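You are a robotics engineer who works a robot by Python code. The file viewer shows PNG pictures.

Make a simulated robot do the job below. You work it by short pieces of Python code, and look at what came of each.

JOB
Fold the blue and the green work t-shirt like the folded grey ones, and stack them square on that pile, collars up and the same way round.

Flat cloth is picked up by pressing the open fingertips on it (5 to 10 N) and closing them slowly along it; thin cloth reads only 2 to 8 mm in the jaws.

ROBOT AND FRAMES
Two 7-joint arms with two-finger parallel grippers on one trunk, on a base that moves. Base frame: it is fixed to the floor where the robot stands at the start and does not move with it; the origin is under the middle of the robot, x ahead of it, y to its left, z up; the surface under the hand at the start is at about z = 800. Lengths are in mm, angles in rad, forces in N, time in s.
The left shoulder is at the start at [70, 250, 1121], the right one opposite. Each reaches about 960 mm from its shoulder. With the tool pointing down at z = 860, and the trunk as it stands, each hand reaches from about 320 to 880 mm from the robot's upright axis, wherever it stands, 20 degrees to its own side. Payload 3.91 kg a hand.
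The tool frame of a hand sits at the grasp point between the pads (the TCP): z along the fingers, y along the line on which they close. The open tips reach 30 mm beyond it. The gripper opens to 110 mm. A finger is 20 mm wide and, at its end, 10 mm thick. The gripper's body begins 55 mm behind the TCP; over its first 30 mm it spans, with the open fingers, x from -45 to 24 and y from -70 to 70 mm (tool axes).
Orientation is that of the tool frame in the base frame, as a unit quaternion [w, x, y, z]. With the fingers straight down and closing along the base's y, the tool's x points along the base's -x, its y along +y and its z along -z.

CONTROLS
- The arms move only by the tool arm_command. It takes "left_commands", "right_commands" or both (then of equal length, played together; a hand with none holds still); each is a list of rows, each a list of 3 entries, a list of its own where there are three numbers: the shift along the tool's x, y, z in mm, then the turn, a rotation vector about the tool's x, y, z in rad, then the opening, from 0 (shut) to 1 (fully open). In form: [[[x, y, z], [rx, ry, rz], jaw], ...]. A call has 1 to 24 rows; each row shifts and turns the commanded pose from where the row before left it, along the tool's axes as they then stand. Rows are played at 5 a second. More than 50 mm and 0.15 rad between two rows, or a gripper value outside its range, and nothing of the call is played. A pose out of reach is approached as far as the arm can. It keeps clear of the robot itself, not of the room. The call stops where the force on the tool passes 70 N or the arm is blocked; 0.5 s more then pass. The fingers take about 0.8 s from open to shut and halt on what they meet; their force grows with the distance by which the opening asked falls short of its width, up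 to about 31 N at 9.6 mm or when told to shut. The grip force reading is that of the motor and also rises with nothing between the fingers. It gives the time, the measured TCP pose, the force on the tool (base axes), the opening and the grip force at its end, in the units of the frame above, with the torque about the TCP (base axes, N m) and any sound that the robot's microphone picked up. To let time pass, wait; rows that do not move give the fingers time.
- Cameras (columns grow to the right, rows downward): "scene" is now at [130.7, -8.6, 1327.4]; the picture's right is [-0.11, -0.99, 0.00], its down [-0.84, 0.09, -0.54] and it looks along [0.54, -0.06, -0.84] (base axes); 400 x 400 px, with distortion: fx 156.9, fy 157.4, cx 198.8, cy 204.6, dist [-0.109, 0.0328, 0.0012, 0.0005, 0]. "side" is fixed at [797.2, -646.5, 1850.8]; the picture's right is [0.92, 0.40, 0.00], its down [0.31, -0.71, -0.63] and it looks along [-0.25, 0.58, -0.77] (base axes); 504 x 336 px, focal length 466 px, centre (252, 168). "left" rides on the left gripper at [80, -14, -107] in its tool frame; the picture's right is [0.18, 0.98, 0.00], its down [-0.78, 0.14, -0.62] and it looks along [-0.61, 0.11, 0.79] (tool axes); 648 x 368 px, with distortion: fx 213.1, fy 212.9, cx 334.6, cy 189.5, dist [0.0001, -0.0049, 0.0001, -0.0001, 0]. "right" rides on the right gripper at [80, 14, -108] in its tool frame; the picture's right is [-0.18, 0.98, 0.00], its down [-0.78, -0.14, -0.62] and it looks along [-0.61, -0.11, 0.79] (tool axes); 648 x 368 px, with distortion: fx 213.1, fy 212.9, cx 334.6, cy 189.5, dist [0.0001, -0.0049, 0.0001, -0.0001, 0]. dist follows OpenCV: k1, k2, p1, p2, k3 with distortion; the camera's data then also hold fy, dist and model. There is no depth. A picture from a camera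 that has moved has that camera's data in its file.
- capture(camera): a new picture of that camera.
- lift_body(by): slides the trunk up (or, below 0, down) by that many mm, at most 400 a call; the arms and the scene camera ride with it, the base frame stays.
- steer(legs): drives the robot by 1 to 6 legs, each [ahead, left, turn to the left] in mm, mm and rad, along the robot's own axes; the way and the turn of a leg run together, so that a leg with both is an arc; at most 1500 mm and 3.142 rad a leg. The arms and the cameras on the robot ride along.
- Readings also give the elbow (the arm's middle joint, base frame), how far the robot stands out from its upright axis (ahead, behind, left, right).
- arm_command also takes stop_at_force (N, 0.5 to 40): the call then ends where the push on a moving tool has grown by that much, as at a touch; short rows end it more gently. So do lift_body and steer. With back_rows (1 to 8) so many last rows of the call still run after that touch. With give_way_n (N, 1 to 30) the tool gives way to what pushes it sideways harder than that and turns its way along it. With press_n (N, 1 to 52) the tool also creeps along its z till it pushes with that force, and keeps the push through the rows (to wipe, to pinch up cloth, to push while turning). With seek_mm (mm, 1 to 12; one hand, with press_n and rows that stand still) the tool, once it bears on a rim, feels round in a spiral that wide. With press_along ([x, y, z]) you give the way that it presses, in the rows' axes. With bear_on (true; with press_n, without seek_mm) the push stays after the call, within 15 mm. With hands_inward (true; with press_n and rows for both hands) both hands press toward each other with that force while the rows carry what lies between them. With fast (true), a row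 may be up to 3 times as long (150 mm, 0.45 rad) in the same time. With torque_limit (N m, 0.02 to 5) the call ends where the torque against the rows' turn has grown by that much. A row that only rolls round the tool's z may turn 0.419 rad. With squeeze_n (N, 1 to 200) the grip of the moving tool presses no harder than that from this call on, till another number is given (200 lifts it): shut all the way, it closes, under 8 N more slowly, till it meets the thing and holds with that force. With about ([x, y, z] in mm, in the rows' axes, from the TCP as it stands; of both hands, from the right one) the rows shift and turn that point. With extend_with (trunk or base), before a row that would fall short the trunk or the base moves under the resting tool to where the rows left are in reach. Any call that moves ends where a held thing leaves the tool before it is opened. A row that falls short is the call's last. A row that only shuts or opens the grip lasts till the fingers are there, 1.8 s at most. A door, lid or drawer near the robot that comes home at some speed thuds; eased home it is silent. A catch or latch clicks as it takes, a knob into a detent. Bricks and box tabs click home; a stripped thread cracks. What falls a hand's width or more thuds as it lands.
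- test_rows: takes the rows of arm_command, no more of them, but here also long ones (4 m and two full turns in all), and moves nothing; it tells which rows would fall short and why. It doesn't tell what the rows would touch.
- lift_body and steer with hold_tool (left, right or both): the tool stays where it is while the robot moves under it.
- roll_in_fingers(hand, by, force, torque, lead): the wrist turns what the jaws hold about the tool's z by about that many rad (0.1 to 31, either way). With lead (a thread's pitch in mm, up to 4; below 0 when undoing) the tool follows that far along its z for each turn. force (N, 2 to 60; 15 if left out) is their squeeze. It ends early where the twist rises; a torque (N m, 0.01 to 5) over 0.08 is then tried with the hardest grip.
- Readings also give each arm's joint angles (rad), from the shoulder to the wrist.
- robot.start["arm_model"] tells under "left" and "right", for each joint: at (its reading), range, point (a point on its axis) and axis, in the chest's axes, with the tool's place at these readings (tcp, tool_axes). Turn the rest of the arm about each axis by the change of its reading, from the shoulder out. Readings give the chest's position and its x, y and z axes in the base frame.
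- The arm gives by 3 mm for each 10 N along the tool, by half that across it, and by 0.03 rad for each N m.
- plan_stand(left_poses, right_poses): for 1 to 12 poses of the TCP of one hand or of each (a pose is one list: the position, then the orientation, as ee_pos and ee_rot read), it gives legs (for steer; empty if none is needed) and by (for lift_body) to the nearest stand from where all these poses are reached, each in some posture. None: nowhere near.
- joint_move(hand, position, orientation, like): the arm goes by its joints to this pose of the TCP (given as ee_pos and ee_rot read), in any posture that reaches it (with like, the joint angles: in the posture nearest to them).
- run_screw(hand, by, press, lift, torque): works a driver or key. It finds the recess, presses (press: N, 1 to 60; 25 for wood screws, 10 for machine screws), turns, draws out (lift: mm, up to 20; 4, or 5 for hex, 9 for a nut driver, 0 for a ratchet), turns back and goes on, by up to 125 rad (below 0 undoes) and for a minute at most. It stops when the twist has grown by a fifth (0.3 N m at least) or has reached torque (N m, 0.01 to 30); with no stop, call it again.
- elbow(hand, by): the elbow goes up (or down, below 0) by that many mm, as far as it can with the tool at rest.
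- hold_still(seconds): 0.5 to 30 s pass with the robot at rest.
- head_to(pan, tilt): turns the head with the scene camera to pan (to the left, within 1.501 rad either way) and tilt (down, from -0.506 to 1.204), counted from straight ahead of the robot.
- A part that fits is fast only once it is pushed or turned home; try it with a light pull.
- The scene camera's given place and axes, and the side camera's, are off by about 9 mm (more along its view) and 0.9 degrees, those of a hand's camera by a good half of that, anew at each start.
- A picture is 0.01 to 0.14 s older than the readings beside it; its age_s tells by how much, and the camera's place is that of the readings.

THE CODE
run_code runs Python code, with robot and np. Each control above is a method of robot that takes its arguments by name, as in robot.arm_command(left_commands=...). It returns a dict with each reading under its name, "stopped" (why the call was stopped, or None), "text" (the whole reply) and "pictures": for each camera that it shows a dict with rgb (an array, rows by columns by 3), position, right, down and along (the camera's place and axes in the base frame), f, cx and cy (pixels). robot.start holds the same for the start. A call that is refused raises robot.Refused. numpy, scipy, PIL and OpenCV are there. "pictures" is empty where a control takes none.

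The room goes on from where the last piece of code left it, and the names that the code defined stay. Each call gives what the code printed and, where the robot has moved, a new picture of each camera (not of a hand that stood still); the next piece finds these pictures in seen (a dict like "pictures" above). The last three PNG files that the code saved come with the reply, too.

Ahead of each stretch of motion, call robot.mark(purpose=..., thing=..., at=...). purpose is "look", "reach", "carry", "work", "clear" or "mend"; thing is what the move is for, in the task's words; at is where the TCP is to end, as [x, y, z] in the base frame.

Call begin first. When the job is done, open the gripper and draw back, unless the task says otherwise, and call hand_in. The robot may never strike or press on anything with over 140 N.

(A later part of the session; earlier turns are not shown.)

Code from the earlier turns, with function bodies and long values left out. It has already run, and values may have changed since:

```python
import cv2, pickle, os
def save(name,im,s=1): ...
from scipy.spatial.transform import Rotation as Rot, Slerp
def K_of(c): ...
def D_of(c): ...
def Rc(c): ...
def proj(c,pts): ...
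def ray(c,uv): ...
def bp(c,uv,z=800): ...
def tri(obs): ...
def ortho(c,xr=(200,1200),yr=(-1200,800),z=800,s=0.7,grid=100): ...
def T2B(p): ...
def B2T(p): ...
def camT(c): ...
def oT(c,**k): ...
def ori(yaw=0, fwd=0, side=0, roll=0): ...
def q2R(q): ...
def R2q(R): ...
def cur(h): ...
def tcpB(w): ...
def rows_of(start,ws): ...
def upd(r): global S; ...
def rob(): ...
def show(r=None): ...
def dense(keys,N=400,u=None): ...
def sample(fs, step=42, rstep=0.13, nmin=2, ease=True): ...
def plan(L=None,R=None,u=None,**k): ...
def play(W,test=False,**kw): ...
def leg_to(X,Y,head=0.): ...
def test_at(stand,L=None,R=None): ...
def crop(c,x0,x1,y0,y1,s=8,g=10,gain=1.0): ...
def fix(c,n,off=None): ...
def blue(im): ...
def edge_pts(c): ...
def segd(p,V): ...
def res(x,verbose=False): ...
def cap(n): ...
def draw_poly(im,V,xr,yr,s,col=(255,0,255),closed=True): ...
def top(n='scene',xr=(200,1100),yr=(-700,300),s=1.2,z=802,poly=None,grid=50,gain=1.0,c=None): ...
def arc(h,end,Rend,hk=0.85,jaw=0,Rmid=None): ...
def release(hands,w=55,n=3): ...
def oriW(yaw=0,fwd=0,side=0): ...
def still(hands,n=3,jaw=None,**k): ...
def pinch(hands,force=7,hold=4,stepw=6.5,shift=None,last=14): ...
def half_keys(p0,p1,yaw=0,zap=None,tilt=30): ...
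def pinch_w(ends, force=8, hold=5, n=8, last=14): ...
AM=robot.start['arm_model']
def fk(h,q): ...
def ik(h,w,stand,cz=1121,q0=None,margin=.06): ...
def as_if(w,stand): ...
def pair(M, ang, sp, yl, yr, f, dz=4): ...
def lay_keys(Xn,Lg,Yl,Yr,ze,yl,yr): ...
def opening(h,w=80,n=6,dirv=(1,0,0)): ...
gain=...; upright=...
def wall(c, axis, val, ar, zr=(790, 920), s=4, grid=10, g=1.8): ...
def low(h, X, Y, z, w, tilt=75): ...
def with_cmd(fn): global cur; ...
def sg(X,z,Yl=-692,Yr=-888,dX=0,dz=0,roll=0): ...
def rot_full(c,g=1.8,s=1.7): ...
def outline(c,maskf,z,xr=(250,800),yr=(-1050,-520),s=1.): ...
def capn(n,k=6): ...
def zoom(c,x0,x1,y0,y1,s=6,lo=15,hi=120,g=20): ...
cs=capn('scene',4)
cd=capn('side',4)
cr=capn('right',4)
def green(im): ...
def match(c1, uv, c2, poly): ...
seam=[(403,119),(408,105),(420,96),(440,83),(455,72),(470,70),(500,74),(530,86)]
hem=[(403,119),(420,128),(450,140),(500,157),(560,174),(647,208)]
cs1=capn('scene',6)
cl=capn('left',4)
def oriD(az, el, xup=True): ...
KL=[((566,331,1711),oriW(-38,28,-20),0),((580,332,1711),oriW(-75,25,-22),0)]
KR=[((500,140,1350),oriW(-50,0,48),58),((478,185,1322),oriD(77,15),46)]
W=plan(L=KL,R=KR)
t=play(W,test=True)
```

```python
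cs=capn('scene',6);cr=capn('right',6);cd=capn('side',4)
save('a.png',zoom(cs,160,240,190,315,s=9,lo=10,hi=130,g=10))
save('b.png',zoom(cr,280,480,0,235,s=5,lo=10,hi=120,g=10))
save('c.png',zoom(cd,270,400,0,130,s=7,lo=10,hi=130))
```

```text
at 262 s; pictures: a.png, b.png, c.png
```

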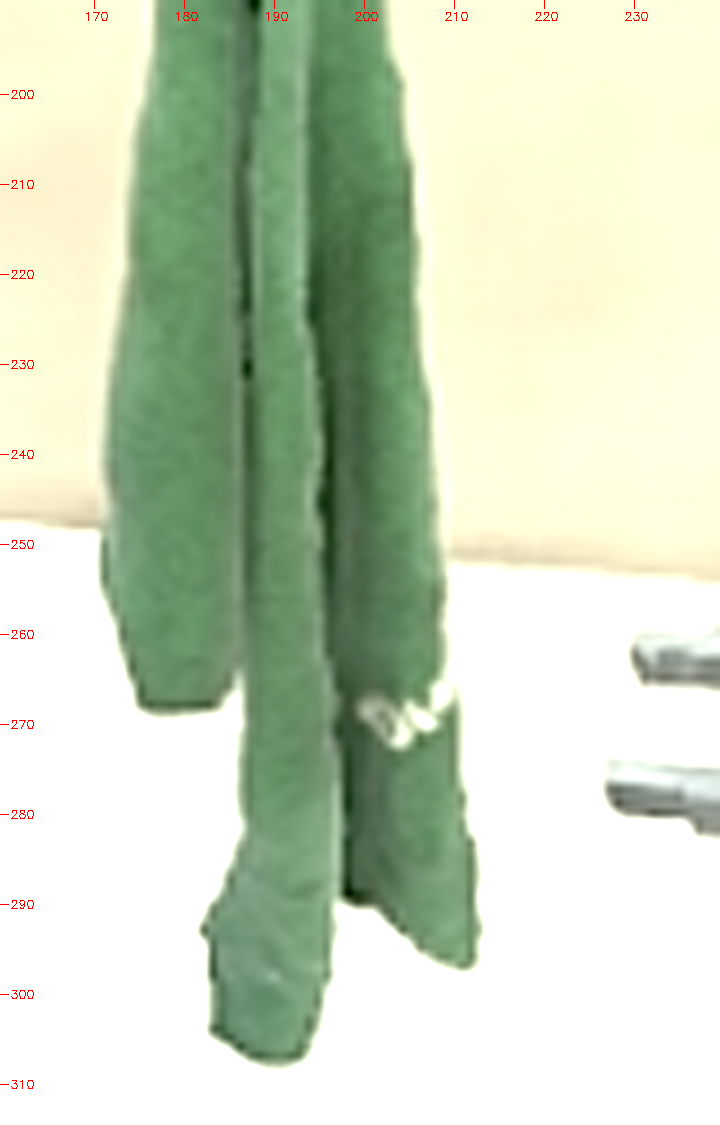

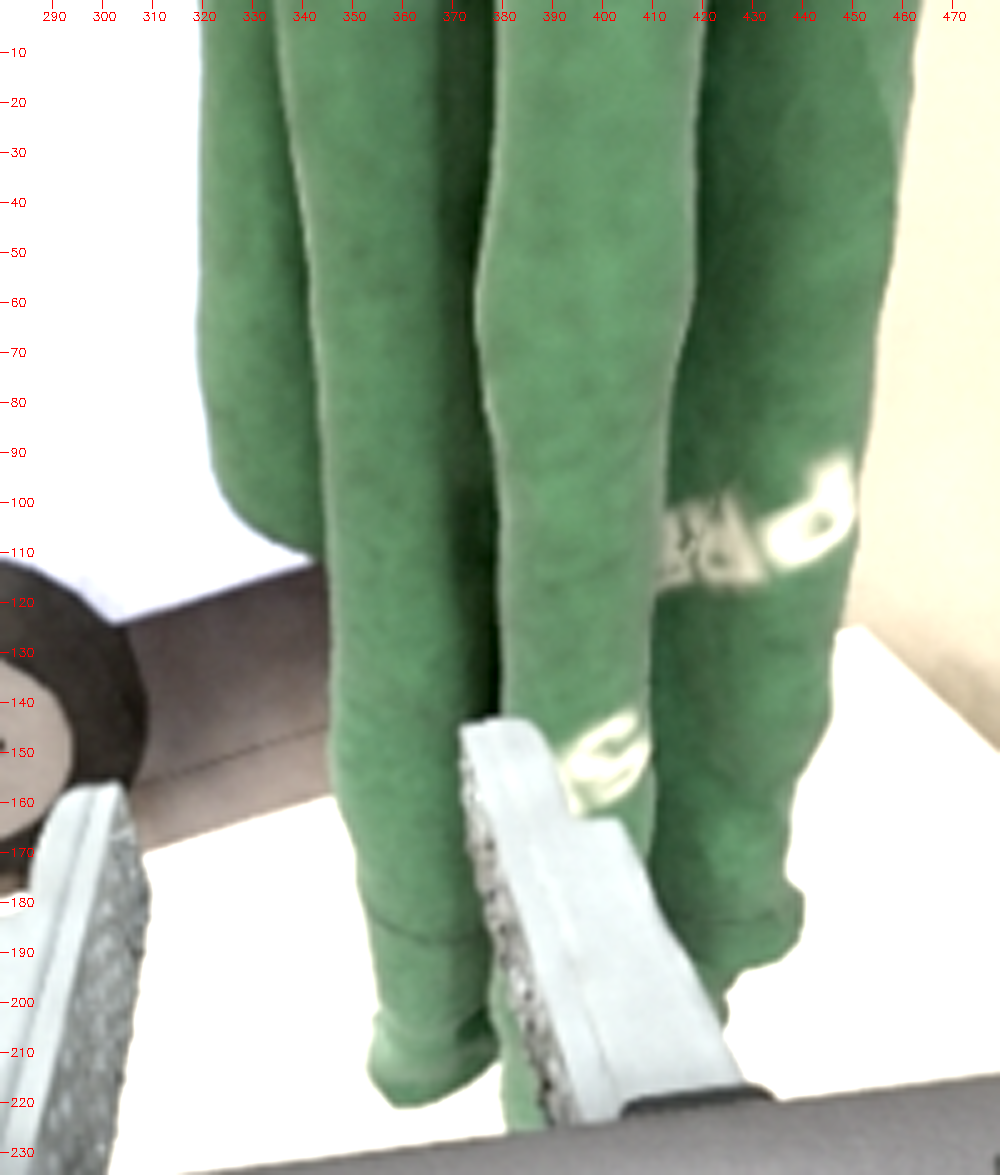

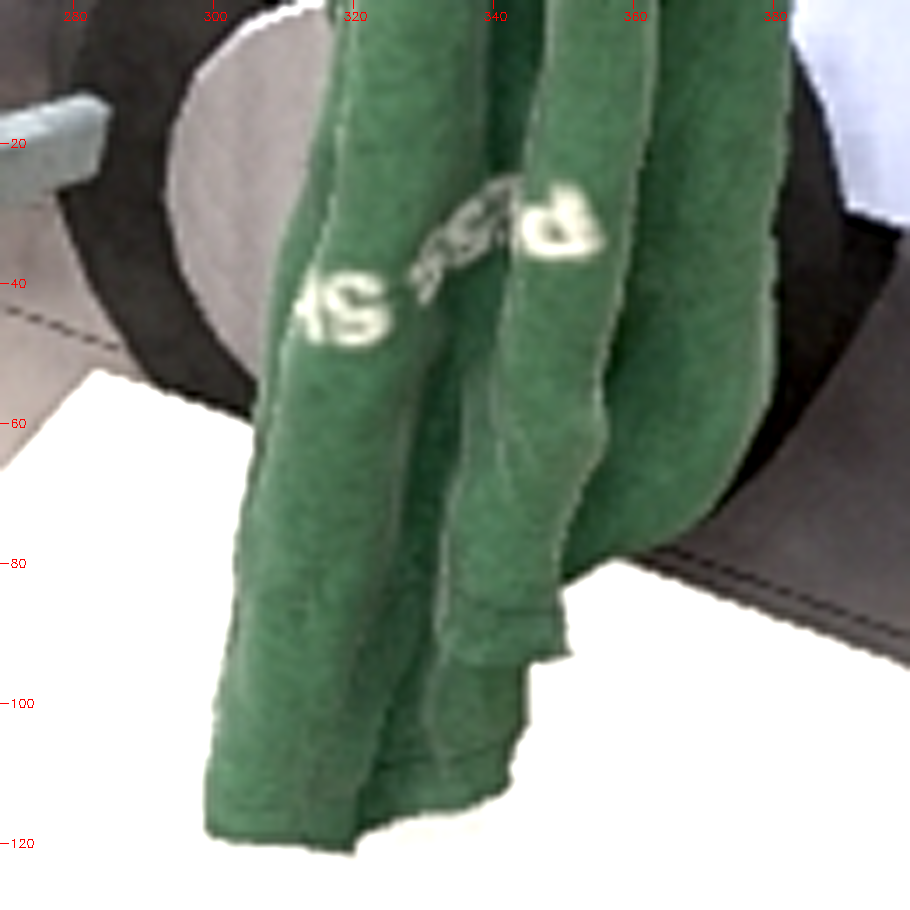

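```python
cl=capn('left',6)
save('a.png',zoom(cl,230,400,0,200,s=5,lo=5,hi=110,g=10))
fl=[(319,60),(320,80),(323,95),(328,102),(335,108),(343,111)]
for uv in [(171,251),(173,260),(175,268),(180,268.5),(184,268),(186,265)]:
    print(uv,match(cs,uv,cr,fl))
# vertical-plane bearings of the fold edges at z about 1300
def at_z(c,pts,z=1300):
    return [np.round(bp(camT(c),uv,z)[:2]) for uv in pts]
print('scene cam',camT(cs)['position'],'right cam',camT(cr)['position'])
print('scene',at_z(cs,[(173,260),(186,260),(187,260),(196,260),(209,260)]))
print('right',at_z(cr,[(323,95),(344,95),(376,95),(379,95),(413,95),(451,95)]))
print('side',at_z(cd,[(316,15),(318,15),(338,15),(346,15),(362,15),(381,15)]))
def xsec(z,xr=(400,720),yr=(180,480),s=3,cams=None):
    ims=[oT(c,xr=xr,yr=yr,s=s,z=z,grid=20).astype(float) for c in cams]
    ms=[green(oT(c,xr=xr,yr=yr,s=s,z=z,grid=0)) for c in cams]
    m=np.all(ms,0);im=np.mean(ims,0)*1.3;im[~m]*=.55
    return np.clip(im,0,255).astype(np.uint8)
save('b.png',np.hstack([gain(oT(c,xr=(400,720),yr=(200,480),s=2,z=1310,grid=20),1.7) for c in (cs,cr,cd)]))
```

```text
(171, 251) (array([ 517.,  381., 1325.]), array([319.,  60.]), 27.8)
(173, 260) (array([ 506.,  373., 1312.]), array([319.,  64.]), 0.4)
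(175, 268) (array([ 500.,  368., 1277.]), array([323.,  93.]), 0.2)
(180, 268.5) (array([ 501.,  350., 1277.]), array([326.,  99.]), 0.0)
(184, 268) (array([ 500.,  335., 1283.]), array([327., 101.]), 0.0)
(186, 265) (array([ 495.,  326., 1306.]), array([322.,  88.]), 0.0)
scene cam [ 139.88591661  241.65407269 1748.29967095] right cam [ 463.37962447   75.4962545  1430.73519503]
scene [array([516., 377.]), array([522., 330.]), array([522., 327.]), array([526., 295.]), array([530., 248.])]
right [array([494., 319.]), array([516., 305.]), array([547., 284.]), array([549., 282.]), array([579., 263.]), array([608., 243.])]
side [array([547., 260.]), array([551., 262.]), array([587., 283.]), array([601., 292.]), array([630., 308.]), array([664., 329.])]
at 262 s; pictures: a.png, b.png
```

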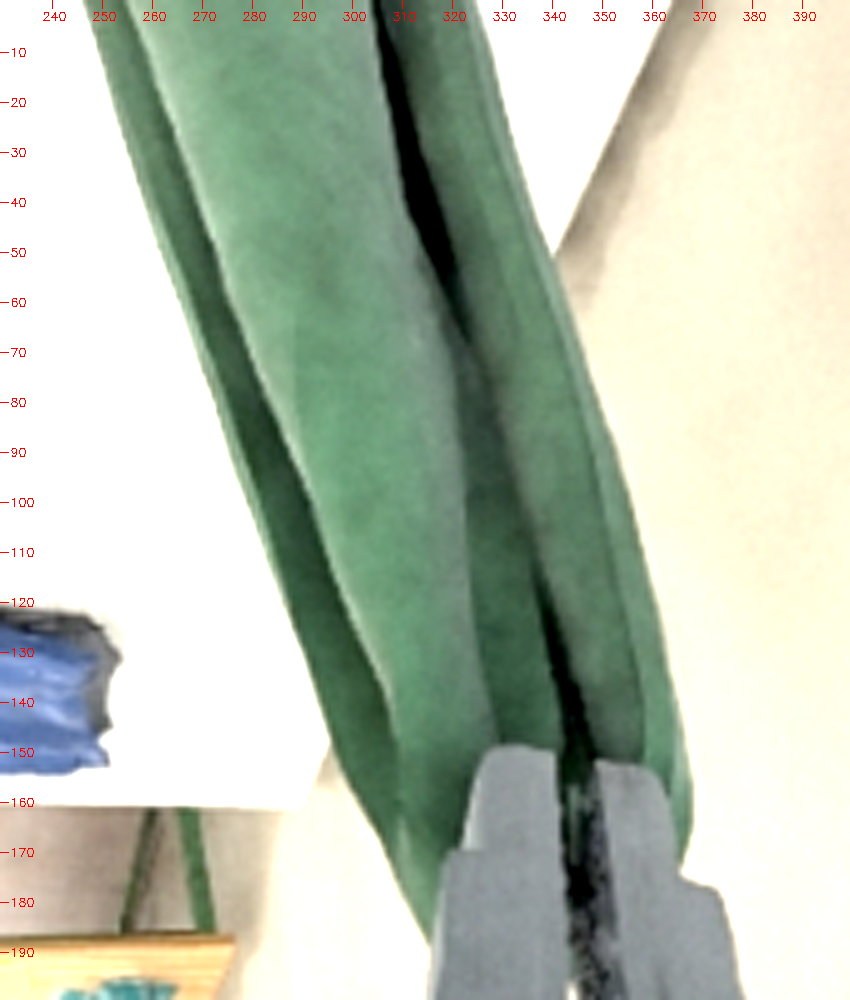

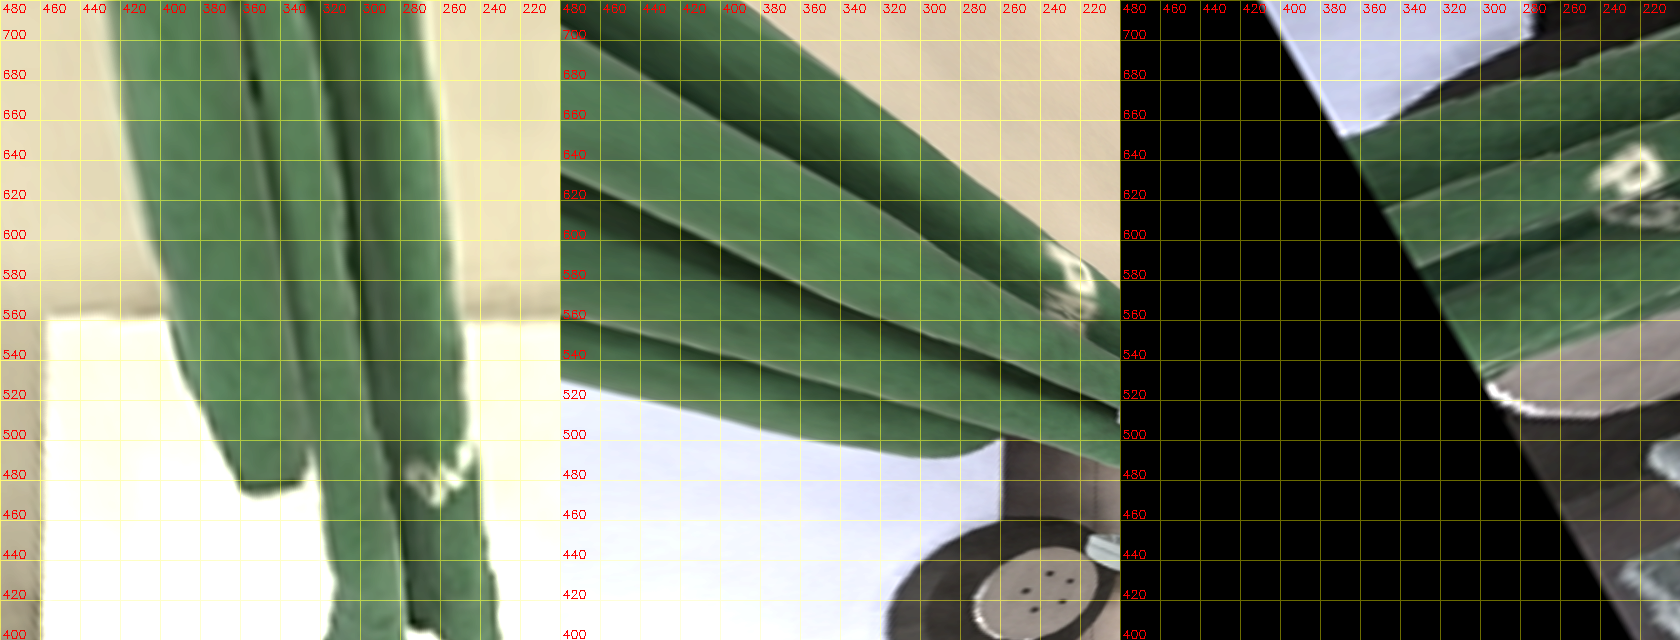

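```python
def oriU(az,el,sgn=1):
    # fingers along az, el deg above level; jaws close in that upright plane; sgn=1: camera on the left
    a,e=np.radians(az),np.radians(el)
    z=np.array([np.cos(a)*np.cos(e),np.sin(a)*np.cos(e),np.sin(e)])
    y=np.array([0,0,1.])-z*z[2];y=sgn*y/np.linalg.norm(y)
    return np.c_[np.cross(y,z),y,z]
for az in (0,10,25):
  for el in (40,50):
    for sg_ in (1,-1):
        w=((508,350,1288),oriU(az,el,sg_),50)
        q,e1,e2=ik('right',w,rob(),cz=1495)
        print(az,el,sg_,np.round(q,2),e1,e2,round(np.degrees(Rot.from_matrix(cur('right')[1].T@w[1]).magnitude())))
Rg=oriU(8,48);g=np.array([508,350,1288.])
sl=Slerp([0,1],Rot.from_matrix([cur('right')[1],Rg]))
KR=[((440,250,1275),sl(.45).as_matrix(),48),((440,320,1232),sl(.85).as_matrix(),50),(g-75*Rg[:,2],Rg,50)]
W=plan(R=KR);t=play(W,test=True)
```

```text
0 40 1 [-0.03 -0.32 -0.68  1.52 -2.71 -0.82 -2.55] 0.0 0.0 134
0 40 -1 [ 0.22 -0.1  -1.    1.52 -2.16 -1.06  0.25] 0.0 0.0 108
0 50 1 [ 0.09 -0.26 -0.73  1.4  -2.73 -1.02 -2.49] 0.0 0.0 141
0 50 -1 [ 0.32 -0.07 -1.07  1.4  -2.25 -1.21  0.37] 0.0 0.0 106
10 40 1 [-0.01 -0.23 -0.7   1.59 -2.71 -0.71 -2.41] 0.0 0.0 128
10 40 -1 [ 0.24 -0.01 -1.03  1.59 -2.13 -0.95  0.37] 0.0 0.0 105
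10 50 1 [ 0.11 -0.18 -0.76  1.45 -2.72 -0.94 -2.34] 0.0 0.0 135
10 50 -1 [ 0.34  0.   -1.1   1.45 -2.24 -1.13  0.51] 0.0 0.0 104
25 40 1 [ 0.07 -0.07 -0.76  1.65 -2.69 -0.59 -2.17] 0.0 0.0 121
25 40 -1 [ 0.32  0.12 -1.09  1.65 -2.1  -0.83  0.59] 0.0 0.0 102
25 50 1 [ 0.17 -0.05 -0.83  1.51 -2.71 -0.85 -2.11] 0.0 0.0 128
25 50 -1 [ 0.41  0.11 -1.17  1.51 -2.22 -1.04  0.74] 0.0 0.0 102
20 rows: right hand would fall short: row 11, 12, 13, 14, 15, 16, 17, 18, 19, 20 (row 11: the arm would meet the robot's body; short by 7.0 mm and 0.07 rad; another posture of the arm reaches the last pose; with extend_with the robot looks for a place from which the rows are in reach)
at 262 s; pictures: scene, side
```

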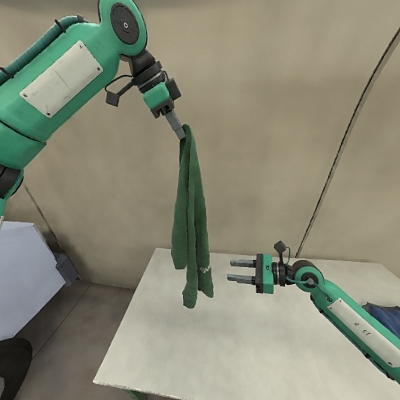

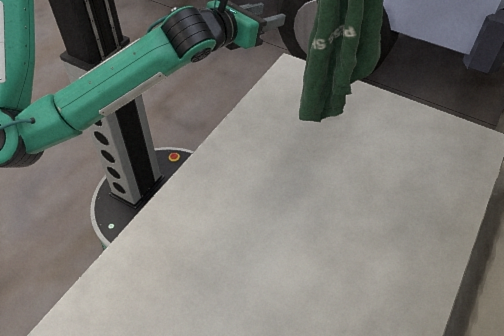

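```python
Rg=oriU(14,48);g=np.array([544,190,1288.])
sl=Slerp([0,1],Rot.from_matrix([cur('right')[1],Rg]))
KR=[((468,172,1268),sl(.5).as_matrix(),48),(g-90*Rg[:,2],Rg,50)]
KL=[((603,278,1712),oriW(-60,26,-24),0),((615,215,1712),oriW(-45,27,-26),0)]
W=plan(L=KL,R=KR);t=play(W,test=True)
robot.mark(purpose='reach',thing='green t-shirt, second hem corner',at=tcpB((g,Rg,50)))
if 'short' not in t['text']:
    r=play(W);show(r)
    cs=capn('scene',4);cr=capn('right',4)
    save('a.png',zoom(cs,190,290,190,330,s=7,lo=10,hi=130,g=10))
    save('b.png',gain(upright(cr),1.5))
```

```text
19 rows: every row is in reach
left tip [ 616.   215.3 1711.6] z-axis [ 0.41 -0.44 -0.8 ] w 4.4 gf 31.0 F [1.2, -0.6, -0.4]
right tip [ 486.3  175.4 1222.3] z-axis [0.65 0.16 0.75] w 49.8 gf 0.1 F [-0.2, -0.7, -0.3]
t 267.0 stopped None robot [-23.525 232.128   0.   ] chest z 1494.6
at 268 s; pictures: scene, right, left, side, a.png, b.png
```

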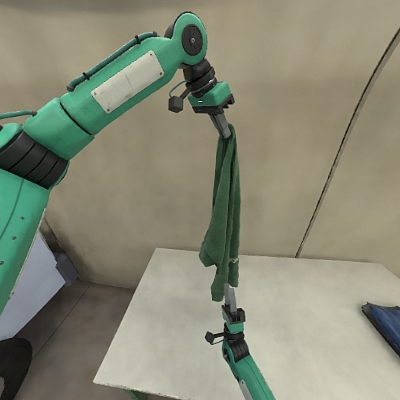

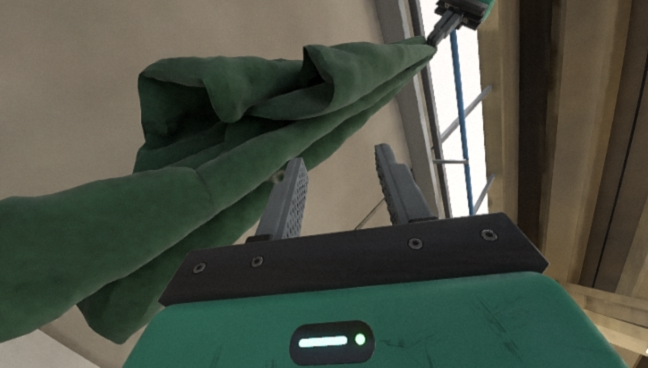

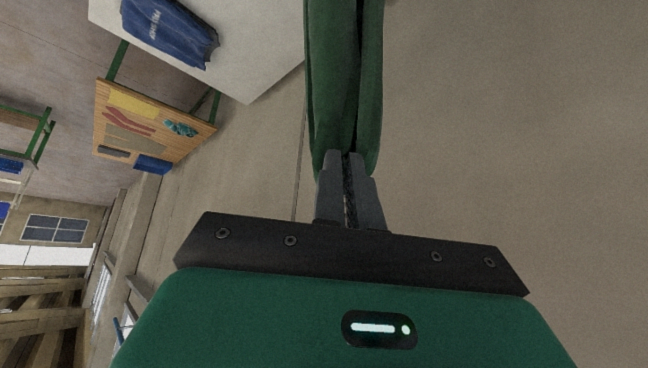

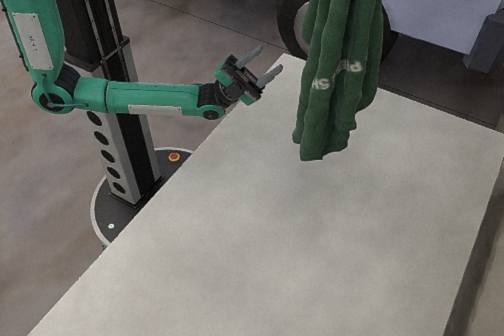

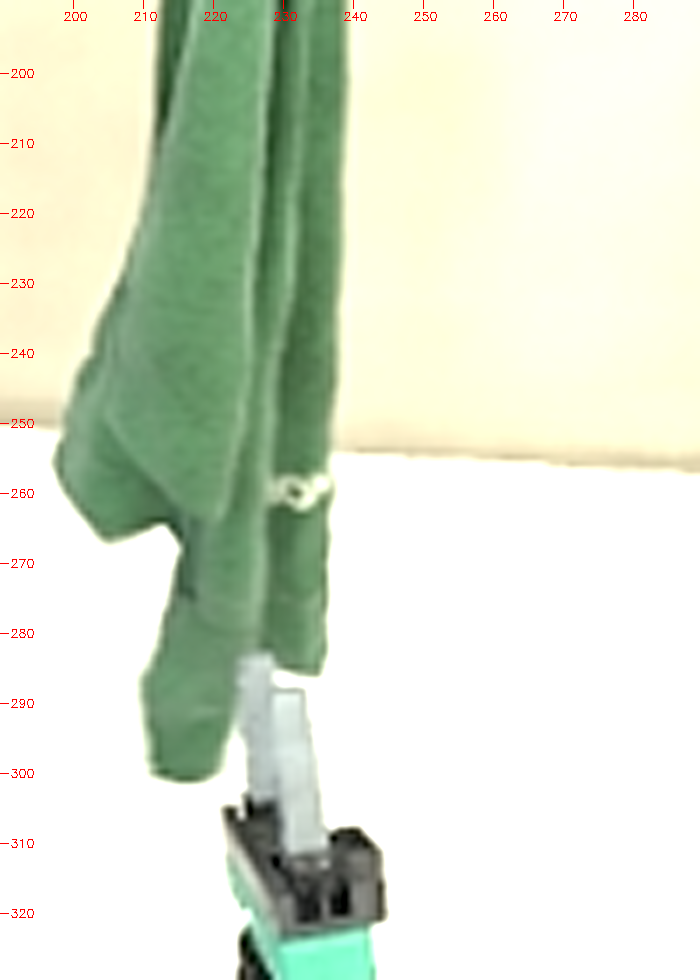

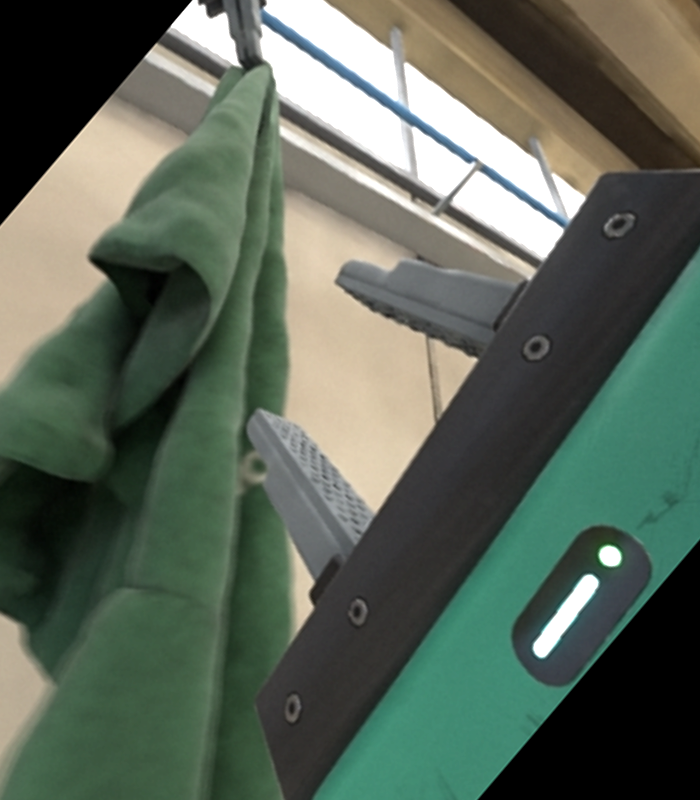

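```python
cs=capn('scene',4);cr=capn('right',4)
save('a.png',zoom(cs,190,250,225,290,s=14,lo=10,hi=130,g=5))
save('b.png',zoom(cr,230,440,20,150,s=7,lo=5,hi=110,g=10))
```

```text
at 269 s; pictures: a.png, b.png
```

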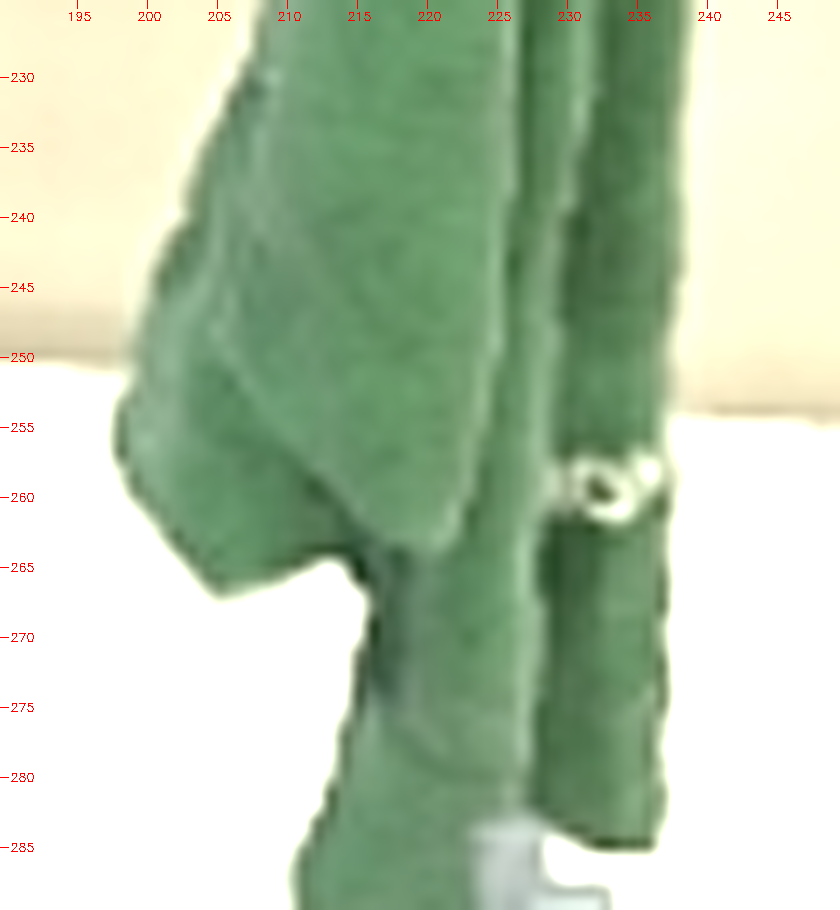

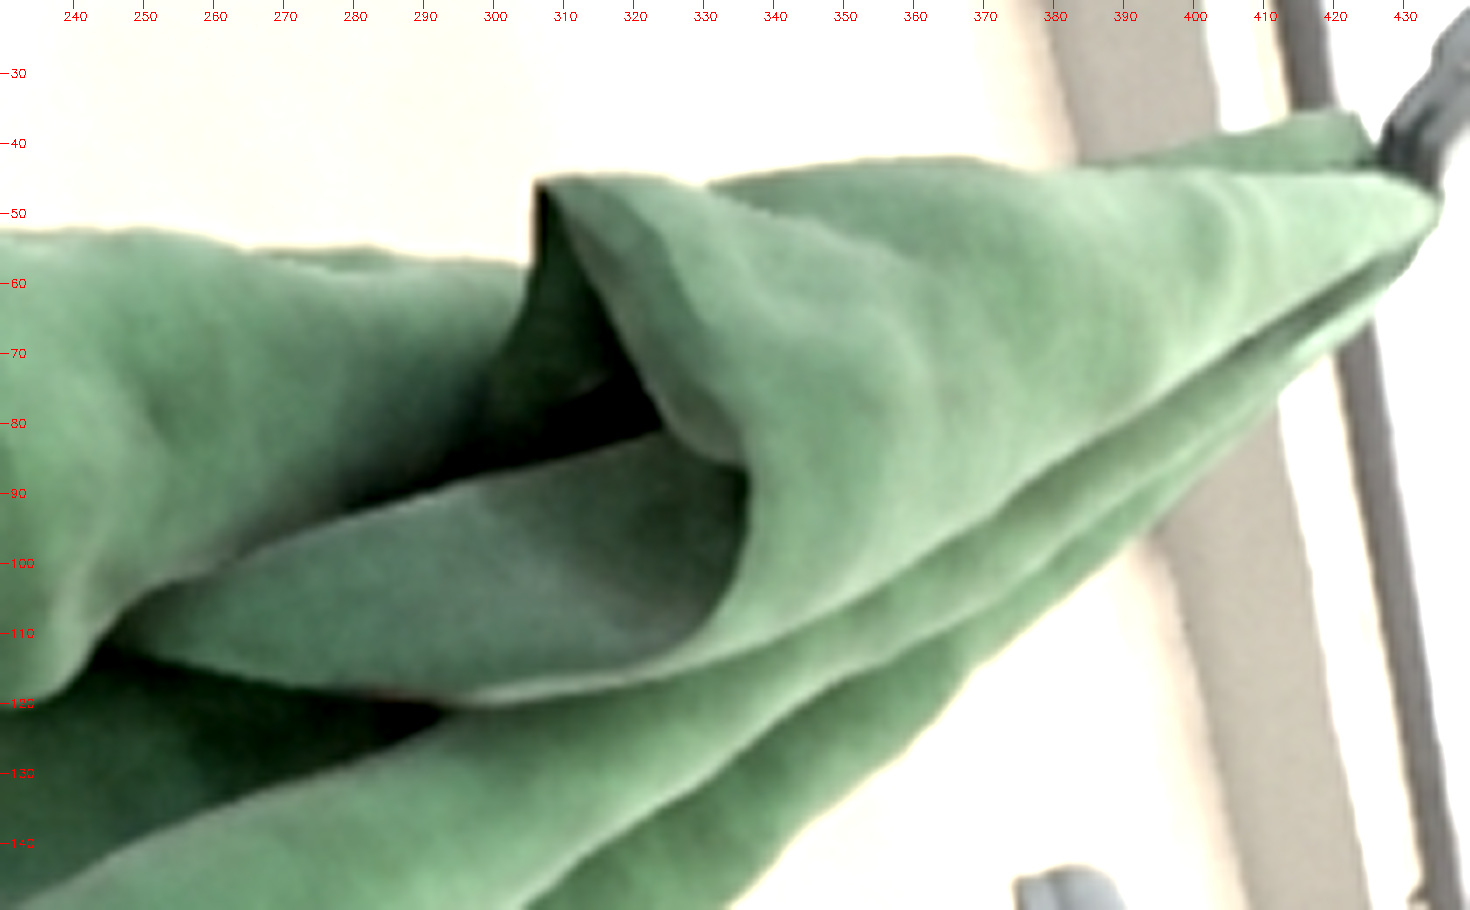

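```python
tipL=cur('left')[0]
def T2(a,b,c1=None,c2=None):
    p,e=tri([(camT(c1 or cs),a),(camT(c2 or cr),b)]);return np.round(p),e,round(float(np.linalg.norm(p-tipL)))
print('point',T2((204.5,248),(306,46)))
edge=[(306,46),(315,62),(325,82),(330,85),(336,87),(336,98),(330,110),(318,117),(300,120),(270,117),(245,110)]
for uv in [(205,249),(208,254),(212,258),(215,261),(218,263),(221,263),(223,258)]:
    print(uv,match(cs,uv,cr,edge))
edge2=[(306,46),(315,47),(324,54),(330,68),(337,86)]
for uv in [(205,249),(208,254),(212,258),(215,261)]:
    print('e2',uv,match(cs,uv,cr,edge2))
print('armpit',T2((216,276),(196,169)))
save('a.png',zoom(cr,100,460,20,260,s=4,lo=3,hi=90,g=20))
save('b.png',zoom(cs,190,260,110,250,s=7,lo=10,hi=130,g=10))
cl=capn('left',4);save('c.png',zoom(cl,280,420,0,200,s=5,lo=5,hi=110,g=10))
```

```text
point (array([ 577.,  267., 1311.]), [1.0, 1.0], 406)
(205, 249) (array([ 574.,  266., 1308.]), array([306.,  46.]), 0.4)
(208, 254) (array([ 560.,  254., 1298.]), array([312.,  56.]), 0.0)
(212, 258) (array([ 548.,  238., 1290.]), array([320.,  71.]), 0.0)
(215, 261) (array([ 539.,  226., 1285.]), array([327.,  83.]), 0.0)
(218, 263) (array([ 532.,  215., 1285.]), array([336.,  93.]), 0.2)
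(221, 263) (array([ 539.,  203., 1278.]), array([330., 109.]), 0.0)
(223, 258) (array([ 561.,  198., 1281.]), array([320., 116.]), 3.2)
e2 (205, 249) (array([ 574.,  266., 1308.]), array([306.,  46.]), 0.4)
e2 (208, 254) (array([ 553.,  253., 1306.]), array([322.,  52.]), 0.2)
e2 (212, 258) (array([ 541.,  238., 1298.]), array([330.,  67.]), 0.2)
e2 (215, 261) (array([ 534.,  226., 1292.]), array([334.,  79.]), 0.0)
armpit (array([ 571.,  211., 1153.]), [4.1, 4.1], 561)
at 269 s; pictures: a.png, b.png, c.png
```

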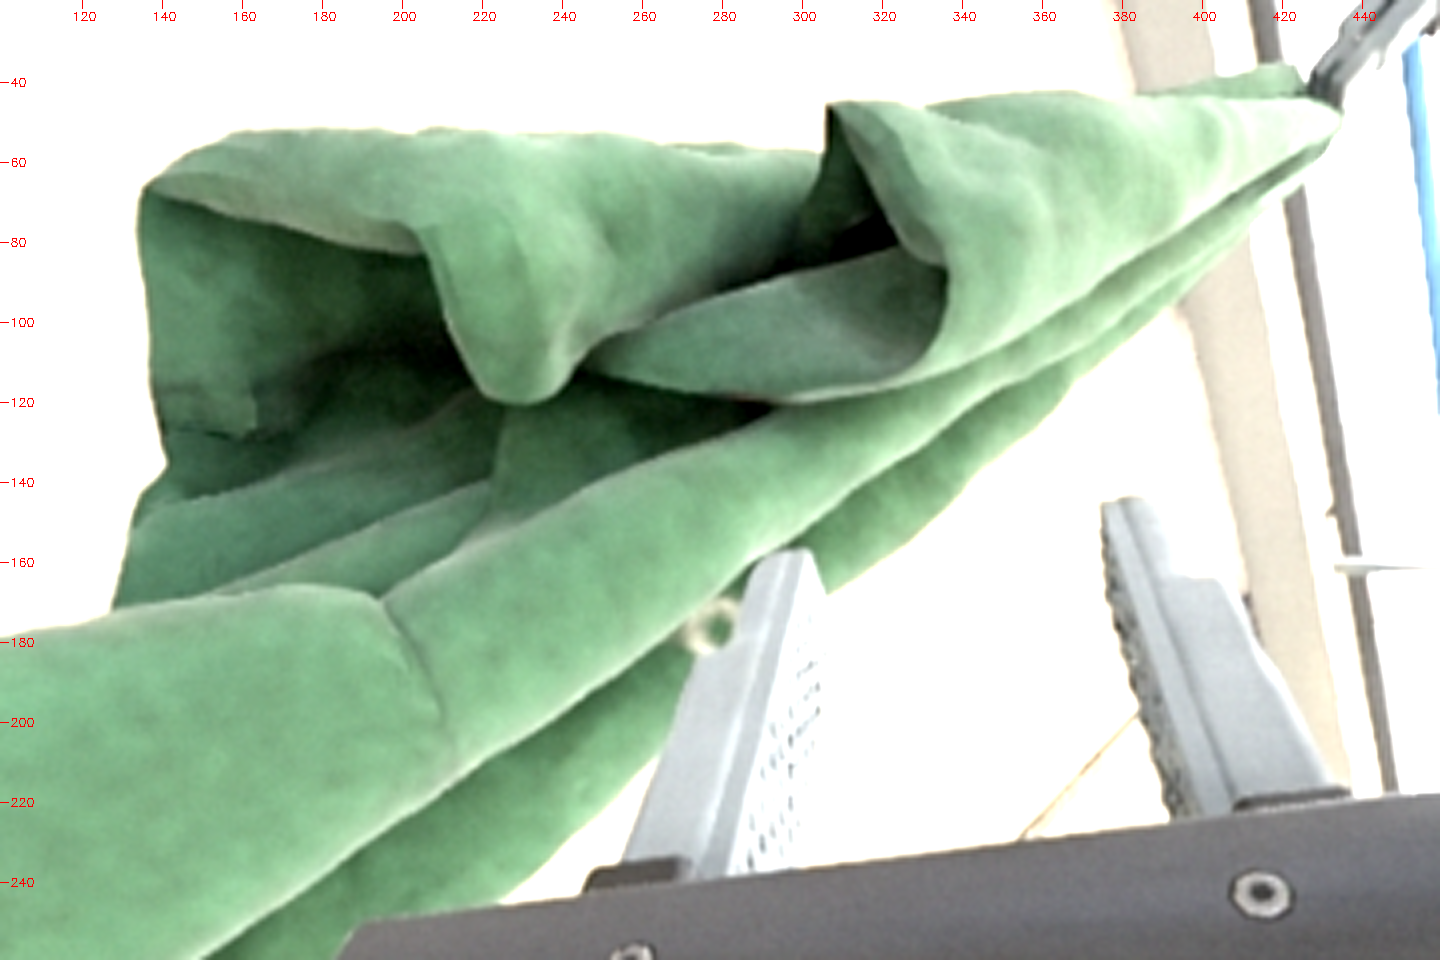

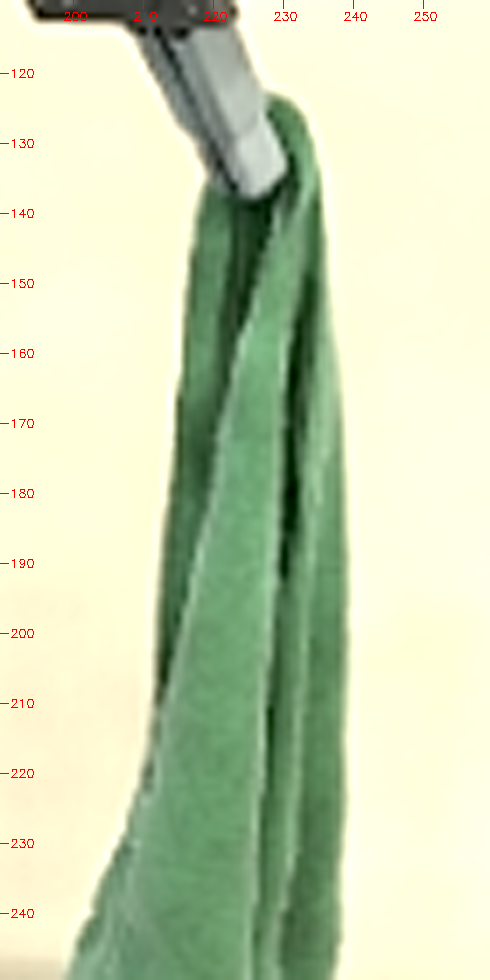

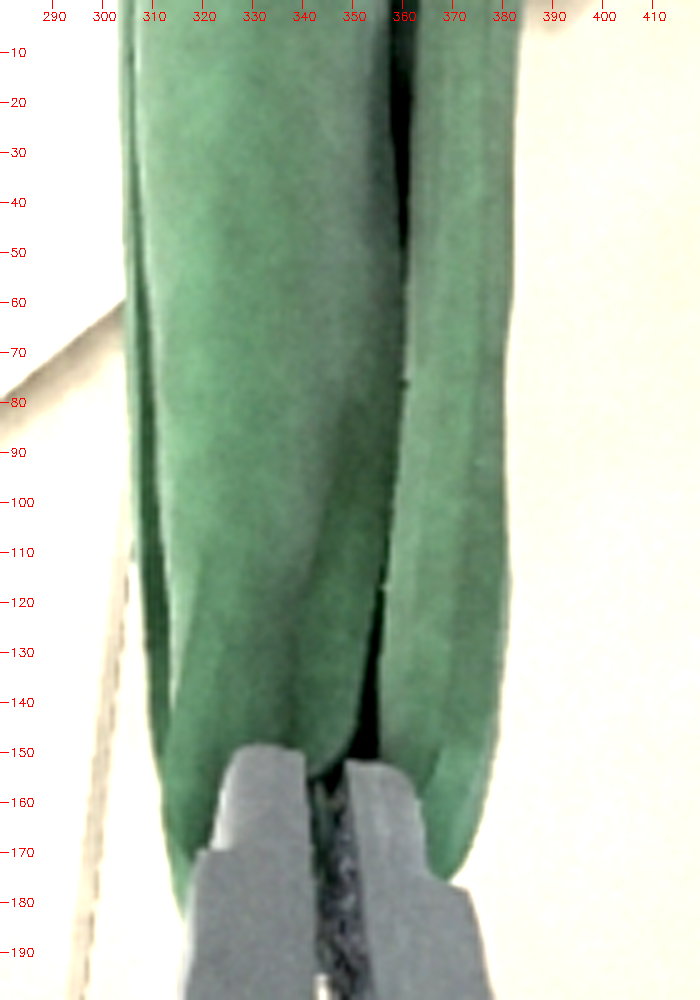

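```python
KL=[((612,213,1712),oriW(8,27,-26),0)]
KR=[((492,182,1236),Rg,50)]
W=plan(L=KL,R=KR);t=play(W,test=True)
if 'short' not in t['text']:
    r=play(W);show(r)
    cs=capn('scene',3);cr=capn('right',3)
    cs=capn('scene',3);cr=capn('right',3)
    save('a.png',zoom(cs,200,260,225,290,s=14,lo=10,hi=130,g=5))
    save('b.png',zoom(cr,180,460,10,200,s=5,lo=3,hi=100,g=10))
```

```text
9 rows: every row is in reach
left tip [ 611.8  212.2 1711.5] z-axis [ 0.41 -0.44 -0.8 ] w 4.4 gf 31.4 F [1.3, -0.6, -0.5]
right tip [ 492.5  182.5 1235.7] z-axis [0.65 0.17 0.74] w 49.8 gf 0.1 F [0.0, -0.6, -0.4]
t 271.2 stopped None robot [-23.525 232.128   0.   ] chest z 1495.0
at 272 s; pictures: scene, right, left, side, a.png, b.png
```

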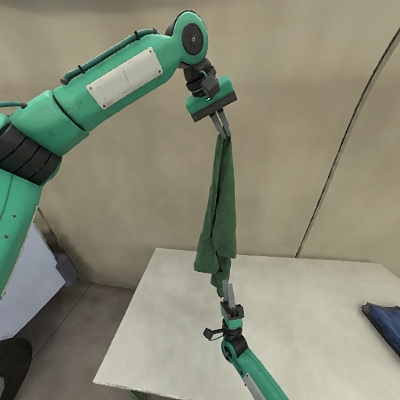

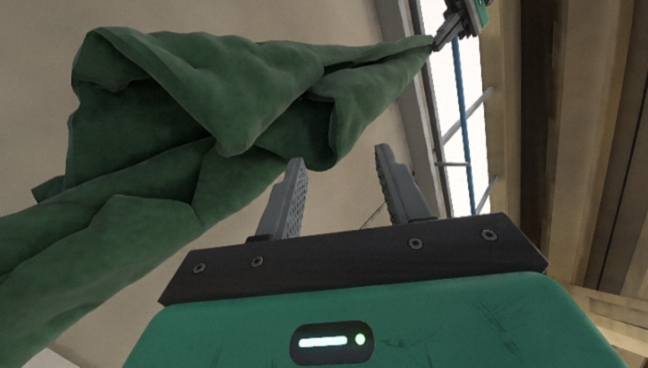

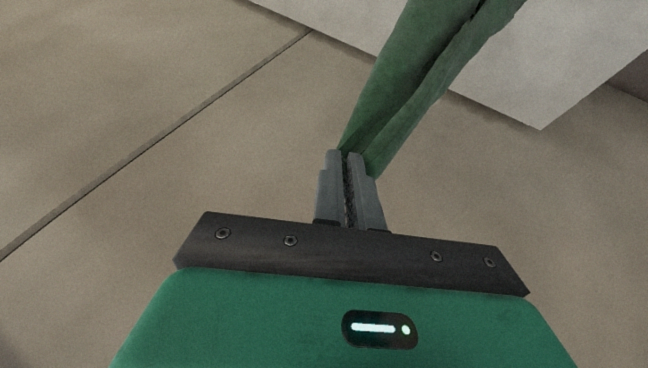

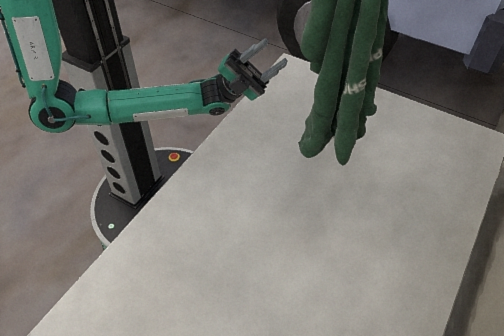

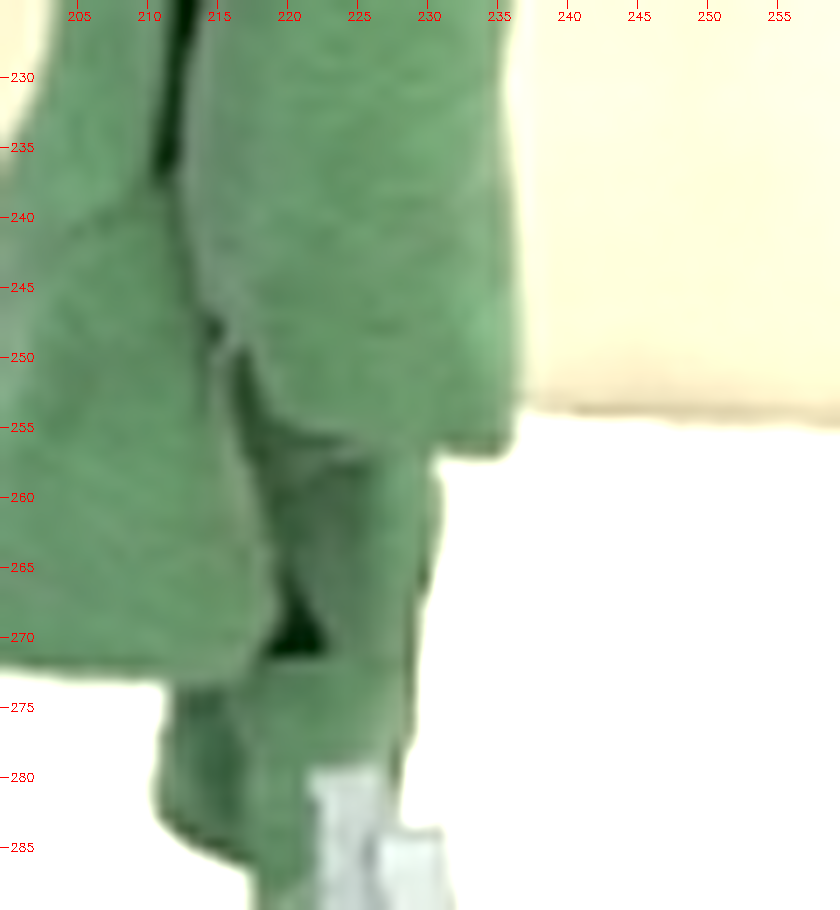

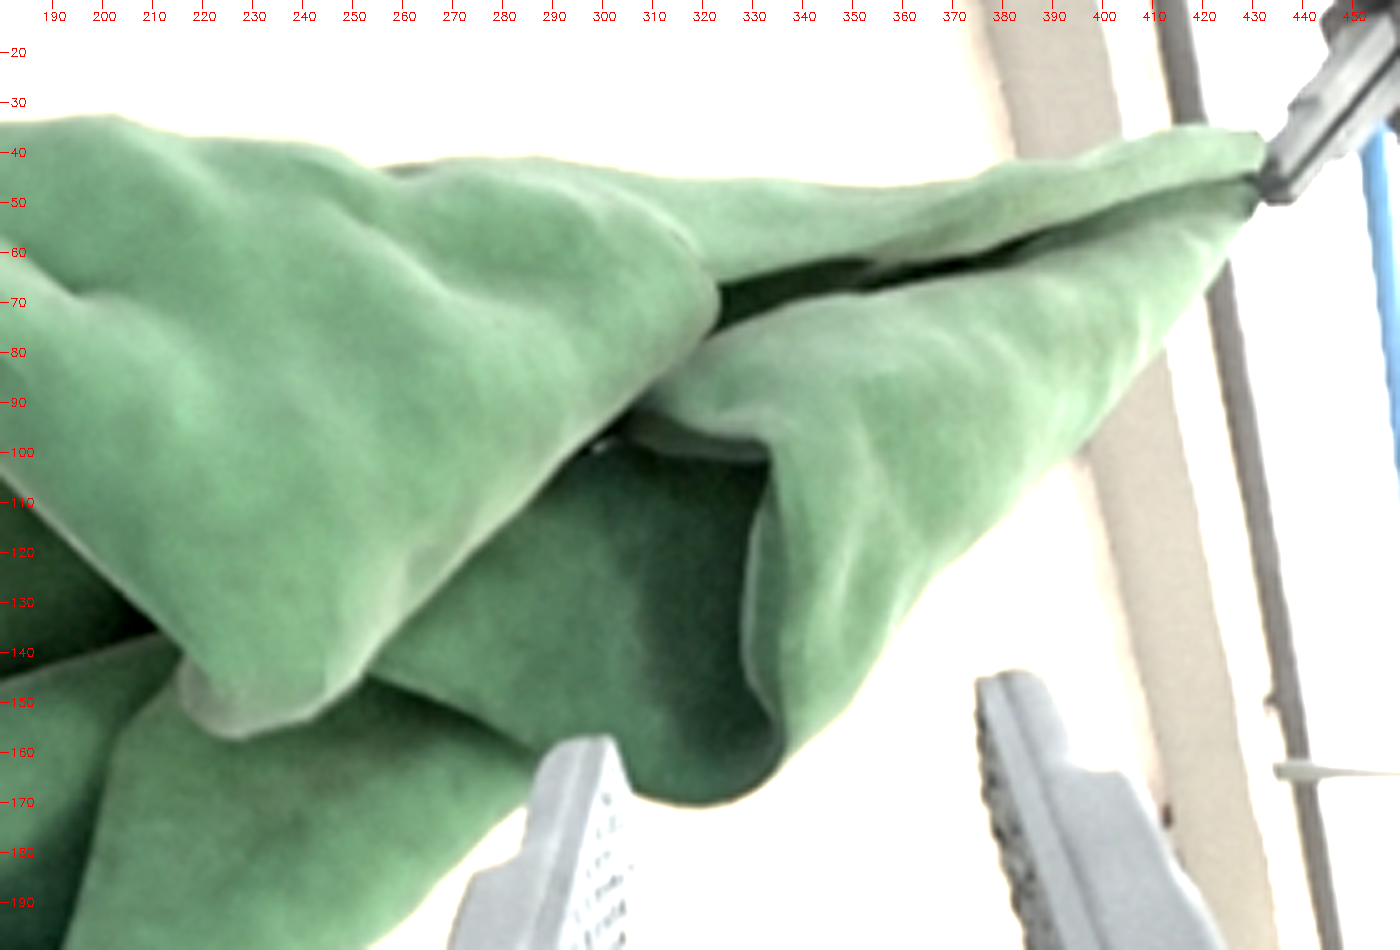

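```python
tipL=cur('left')[0]
edge=[(303,98),(320,100),(333,102),(330,115),(328,135),(330,148),(335,158),(330,167),(318,171)]
for uv in [(216.5,249),(219,255),(223,256),(227,256.5),(231,257),(235,257)]:
    print(uv,match(cs,uv,cr,edge))
print('sleeve tip',T2((216,273),(222,155)),T2((219,267),(245,152)),T2((211,238),(323,68)))
print('sleeve B top',T2((222,271),(195,200)))
p,Rr,_=cur('right');print(p,p+25*Rr[:,1],p-25*Rr[:,1],camT(cr)['position'])
print(proj(camT(cr),np.array([p+25*Rr[:,1],p-25*Rr[:,1]])),proj(camT(cs),np.array([p+25*Rr[:,1],p-25*Rr[:,1]])))
```

```text
(216.5, 249) (array([ 579.,  222., 1307.]), array([316., 100.]), 0.0)
(219, 255) (array([ 554.,  213., 1304.]), array([332., 105.]), 0.2)
(223, 256) (array([ 559.,  197., 1294.]), array([329., 123.]), 0.0)
(227, 256.5) (array([ 562.,  181., 1289.]), array([329., 139.]), 0.4)
(231, 257) (array([ 563.,  166., 1287.]), array([332., 153.]), 0.0)
(235, 257) (array([ 570.,  150., 1281.]), array([330., 167.]), 1.2)
sleeve tip (array([ 563.,  217., 1185.]), [0.1, 0.1], 529) (array([ 578.,  207., 1207.]), [1.4, 1.4], 506) (array([ 594.,  248., 1348.]), [2.3, 2.3], 366)
sleeve B top (array([ 600.,  190., 1153.]), [0.4, 0.4], 559)
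[ 492.46431723  182.46757719 1235.679044  ] [ 474.46055261  177.93331611 1252.42135375] [ 510.46808185  187.00183826 1218.93673424] [ 379.76787108  235.11053151 1141.89123998]
[[376.12979256 156.75291968]
 [308.08540212 168.07216116]] [[228.01803314 283.20039872]
 [224.28442135 279.76192376]]
at 272 s; pictures: none, as the robot has not moved
```

```python
Rg=oriU(12,45);g=np.array([570,194,1305.])
robot.mark(purpose='reach',thing='green t-shirt, side seam by the hem',at=tcpB((g,Rg,44)))
W=plan(R=[(g-40*Rg[:,2],Rg,46),(g,Rg,44)]);r=play(W);show(r)
cr=capn('right',2);cs=capn('scene',2)
save('a.png',zoom(cr,220,480,40,260,s=4,lo=3,hi=100,g=20))
save('b.png',zoom(cs,200,260,225,290,s=12,lo=10,hi=130,g=5))
```

```text
left tip [ 611.4  212.  1711.7] z-axis [ 0.41 -0.44 -0.8 ] w 4.4 gf 31.1 F [1.2, -0.5, -0.4]
right tip [ 569.8  193.5 1305.6] z-axis [0.69 0.15 0.71] w 43.9 gf 0.0 F [-0.2, -0.5, -0.3]
t 273.9 stopped None robot [-23.525 232.128   0.   ] chest z 1494.5
at 274 s; pictures: scene, right, side, a.png, b.png
```

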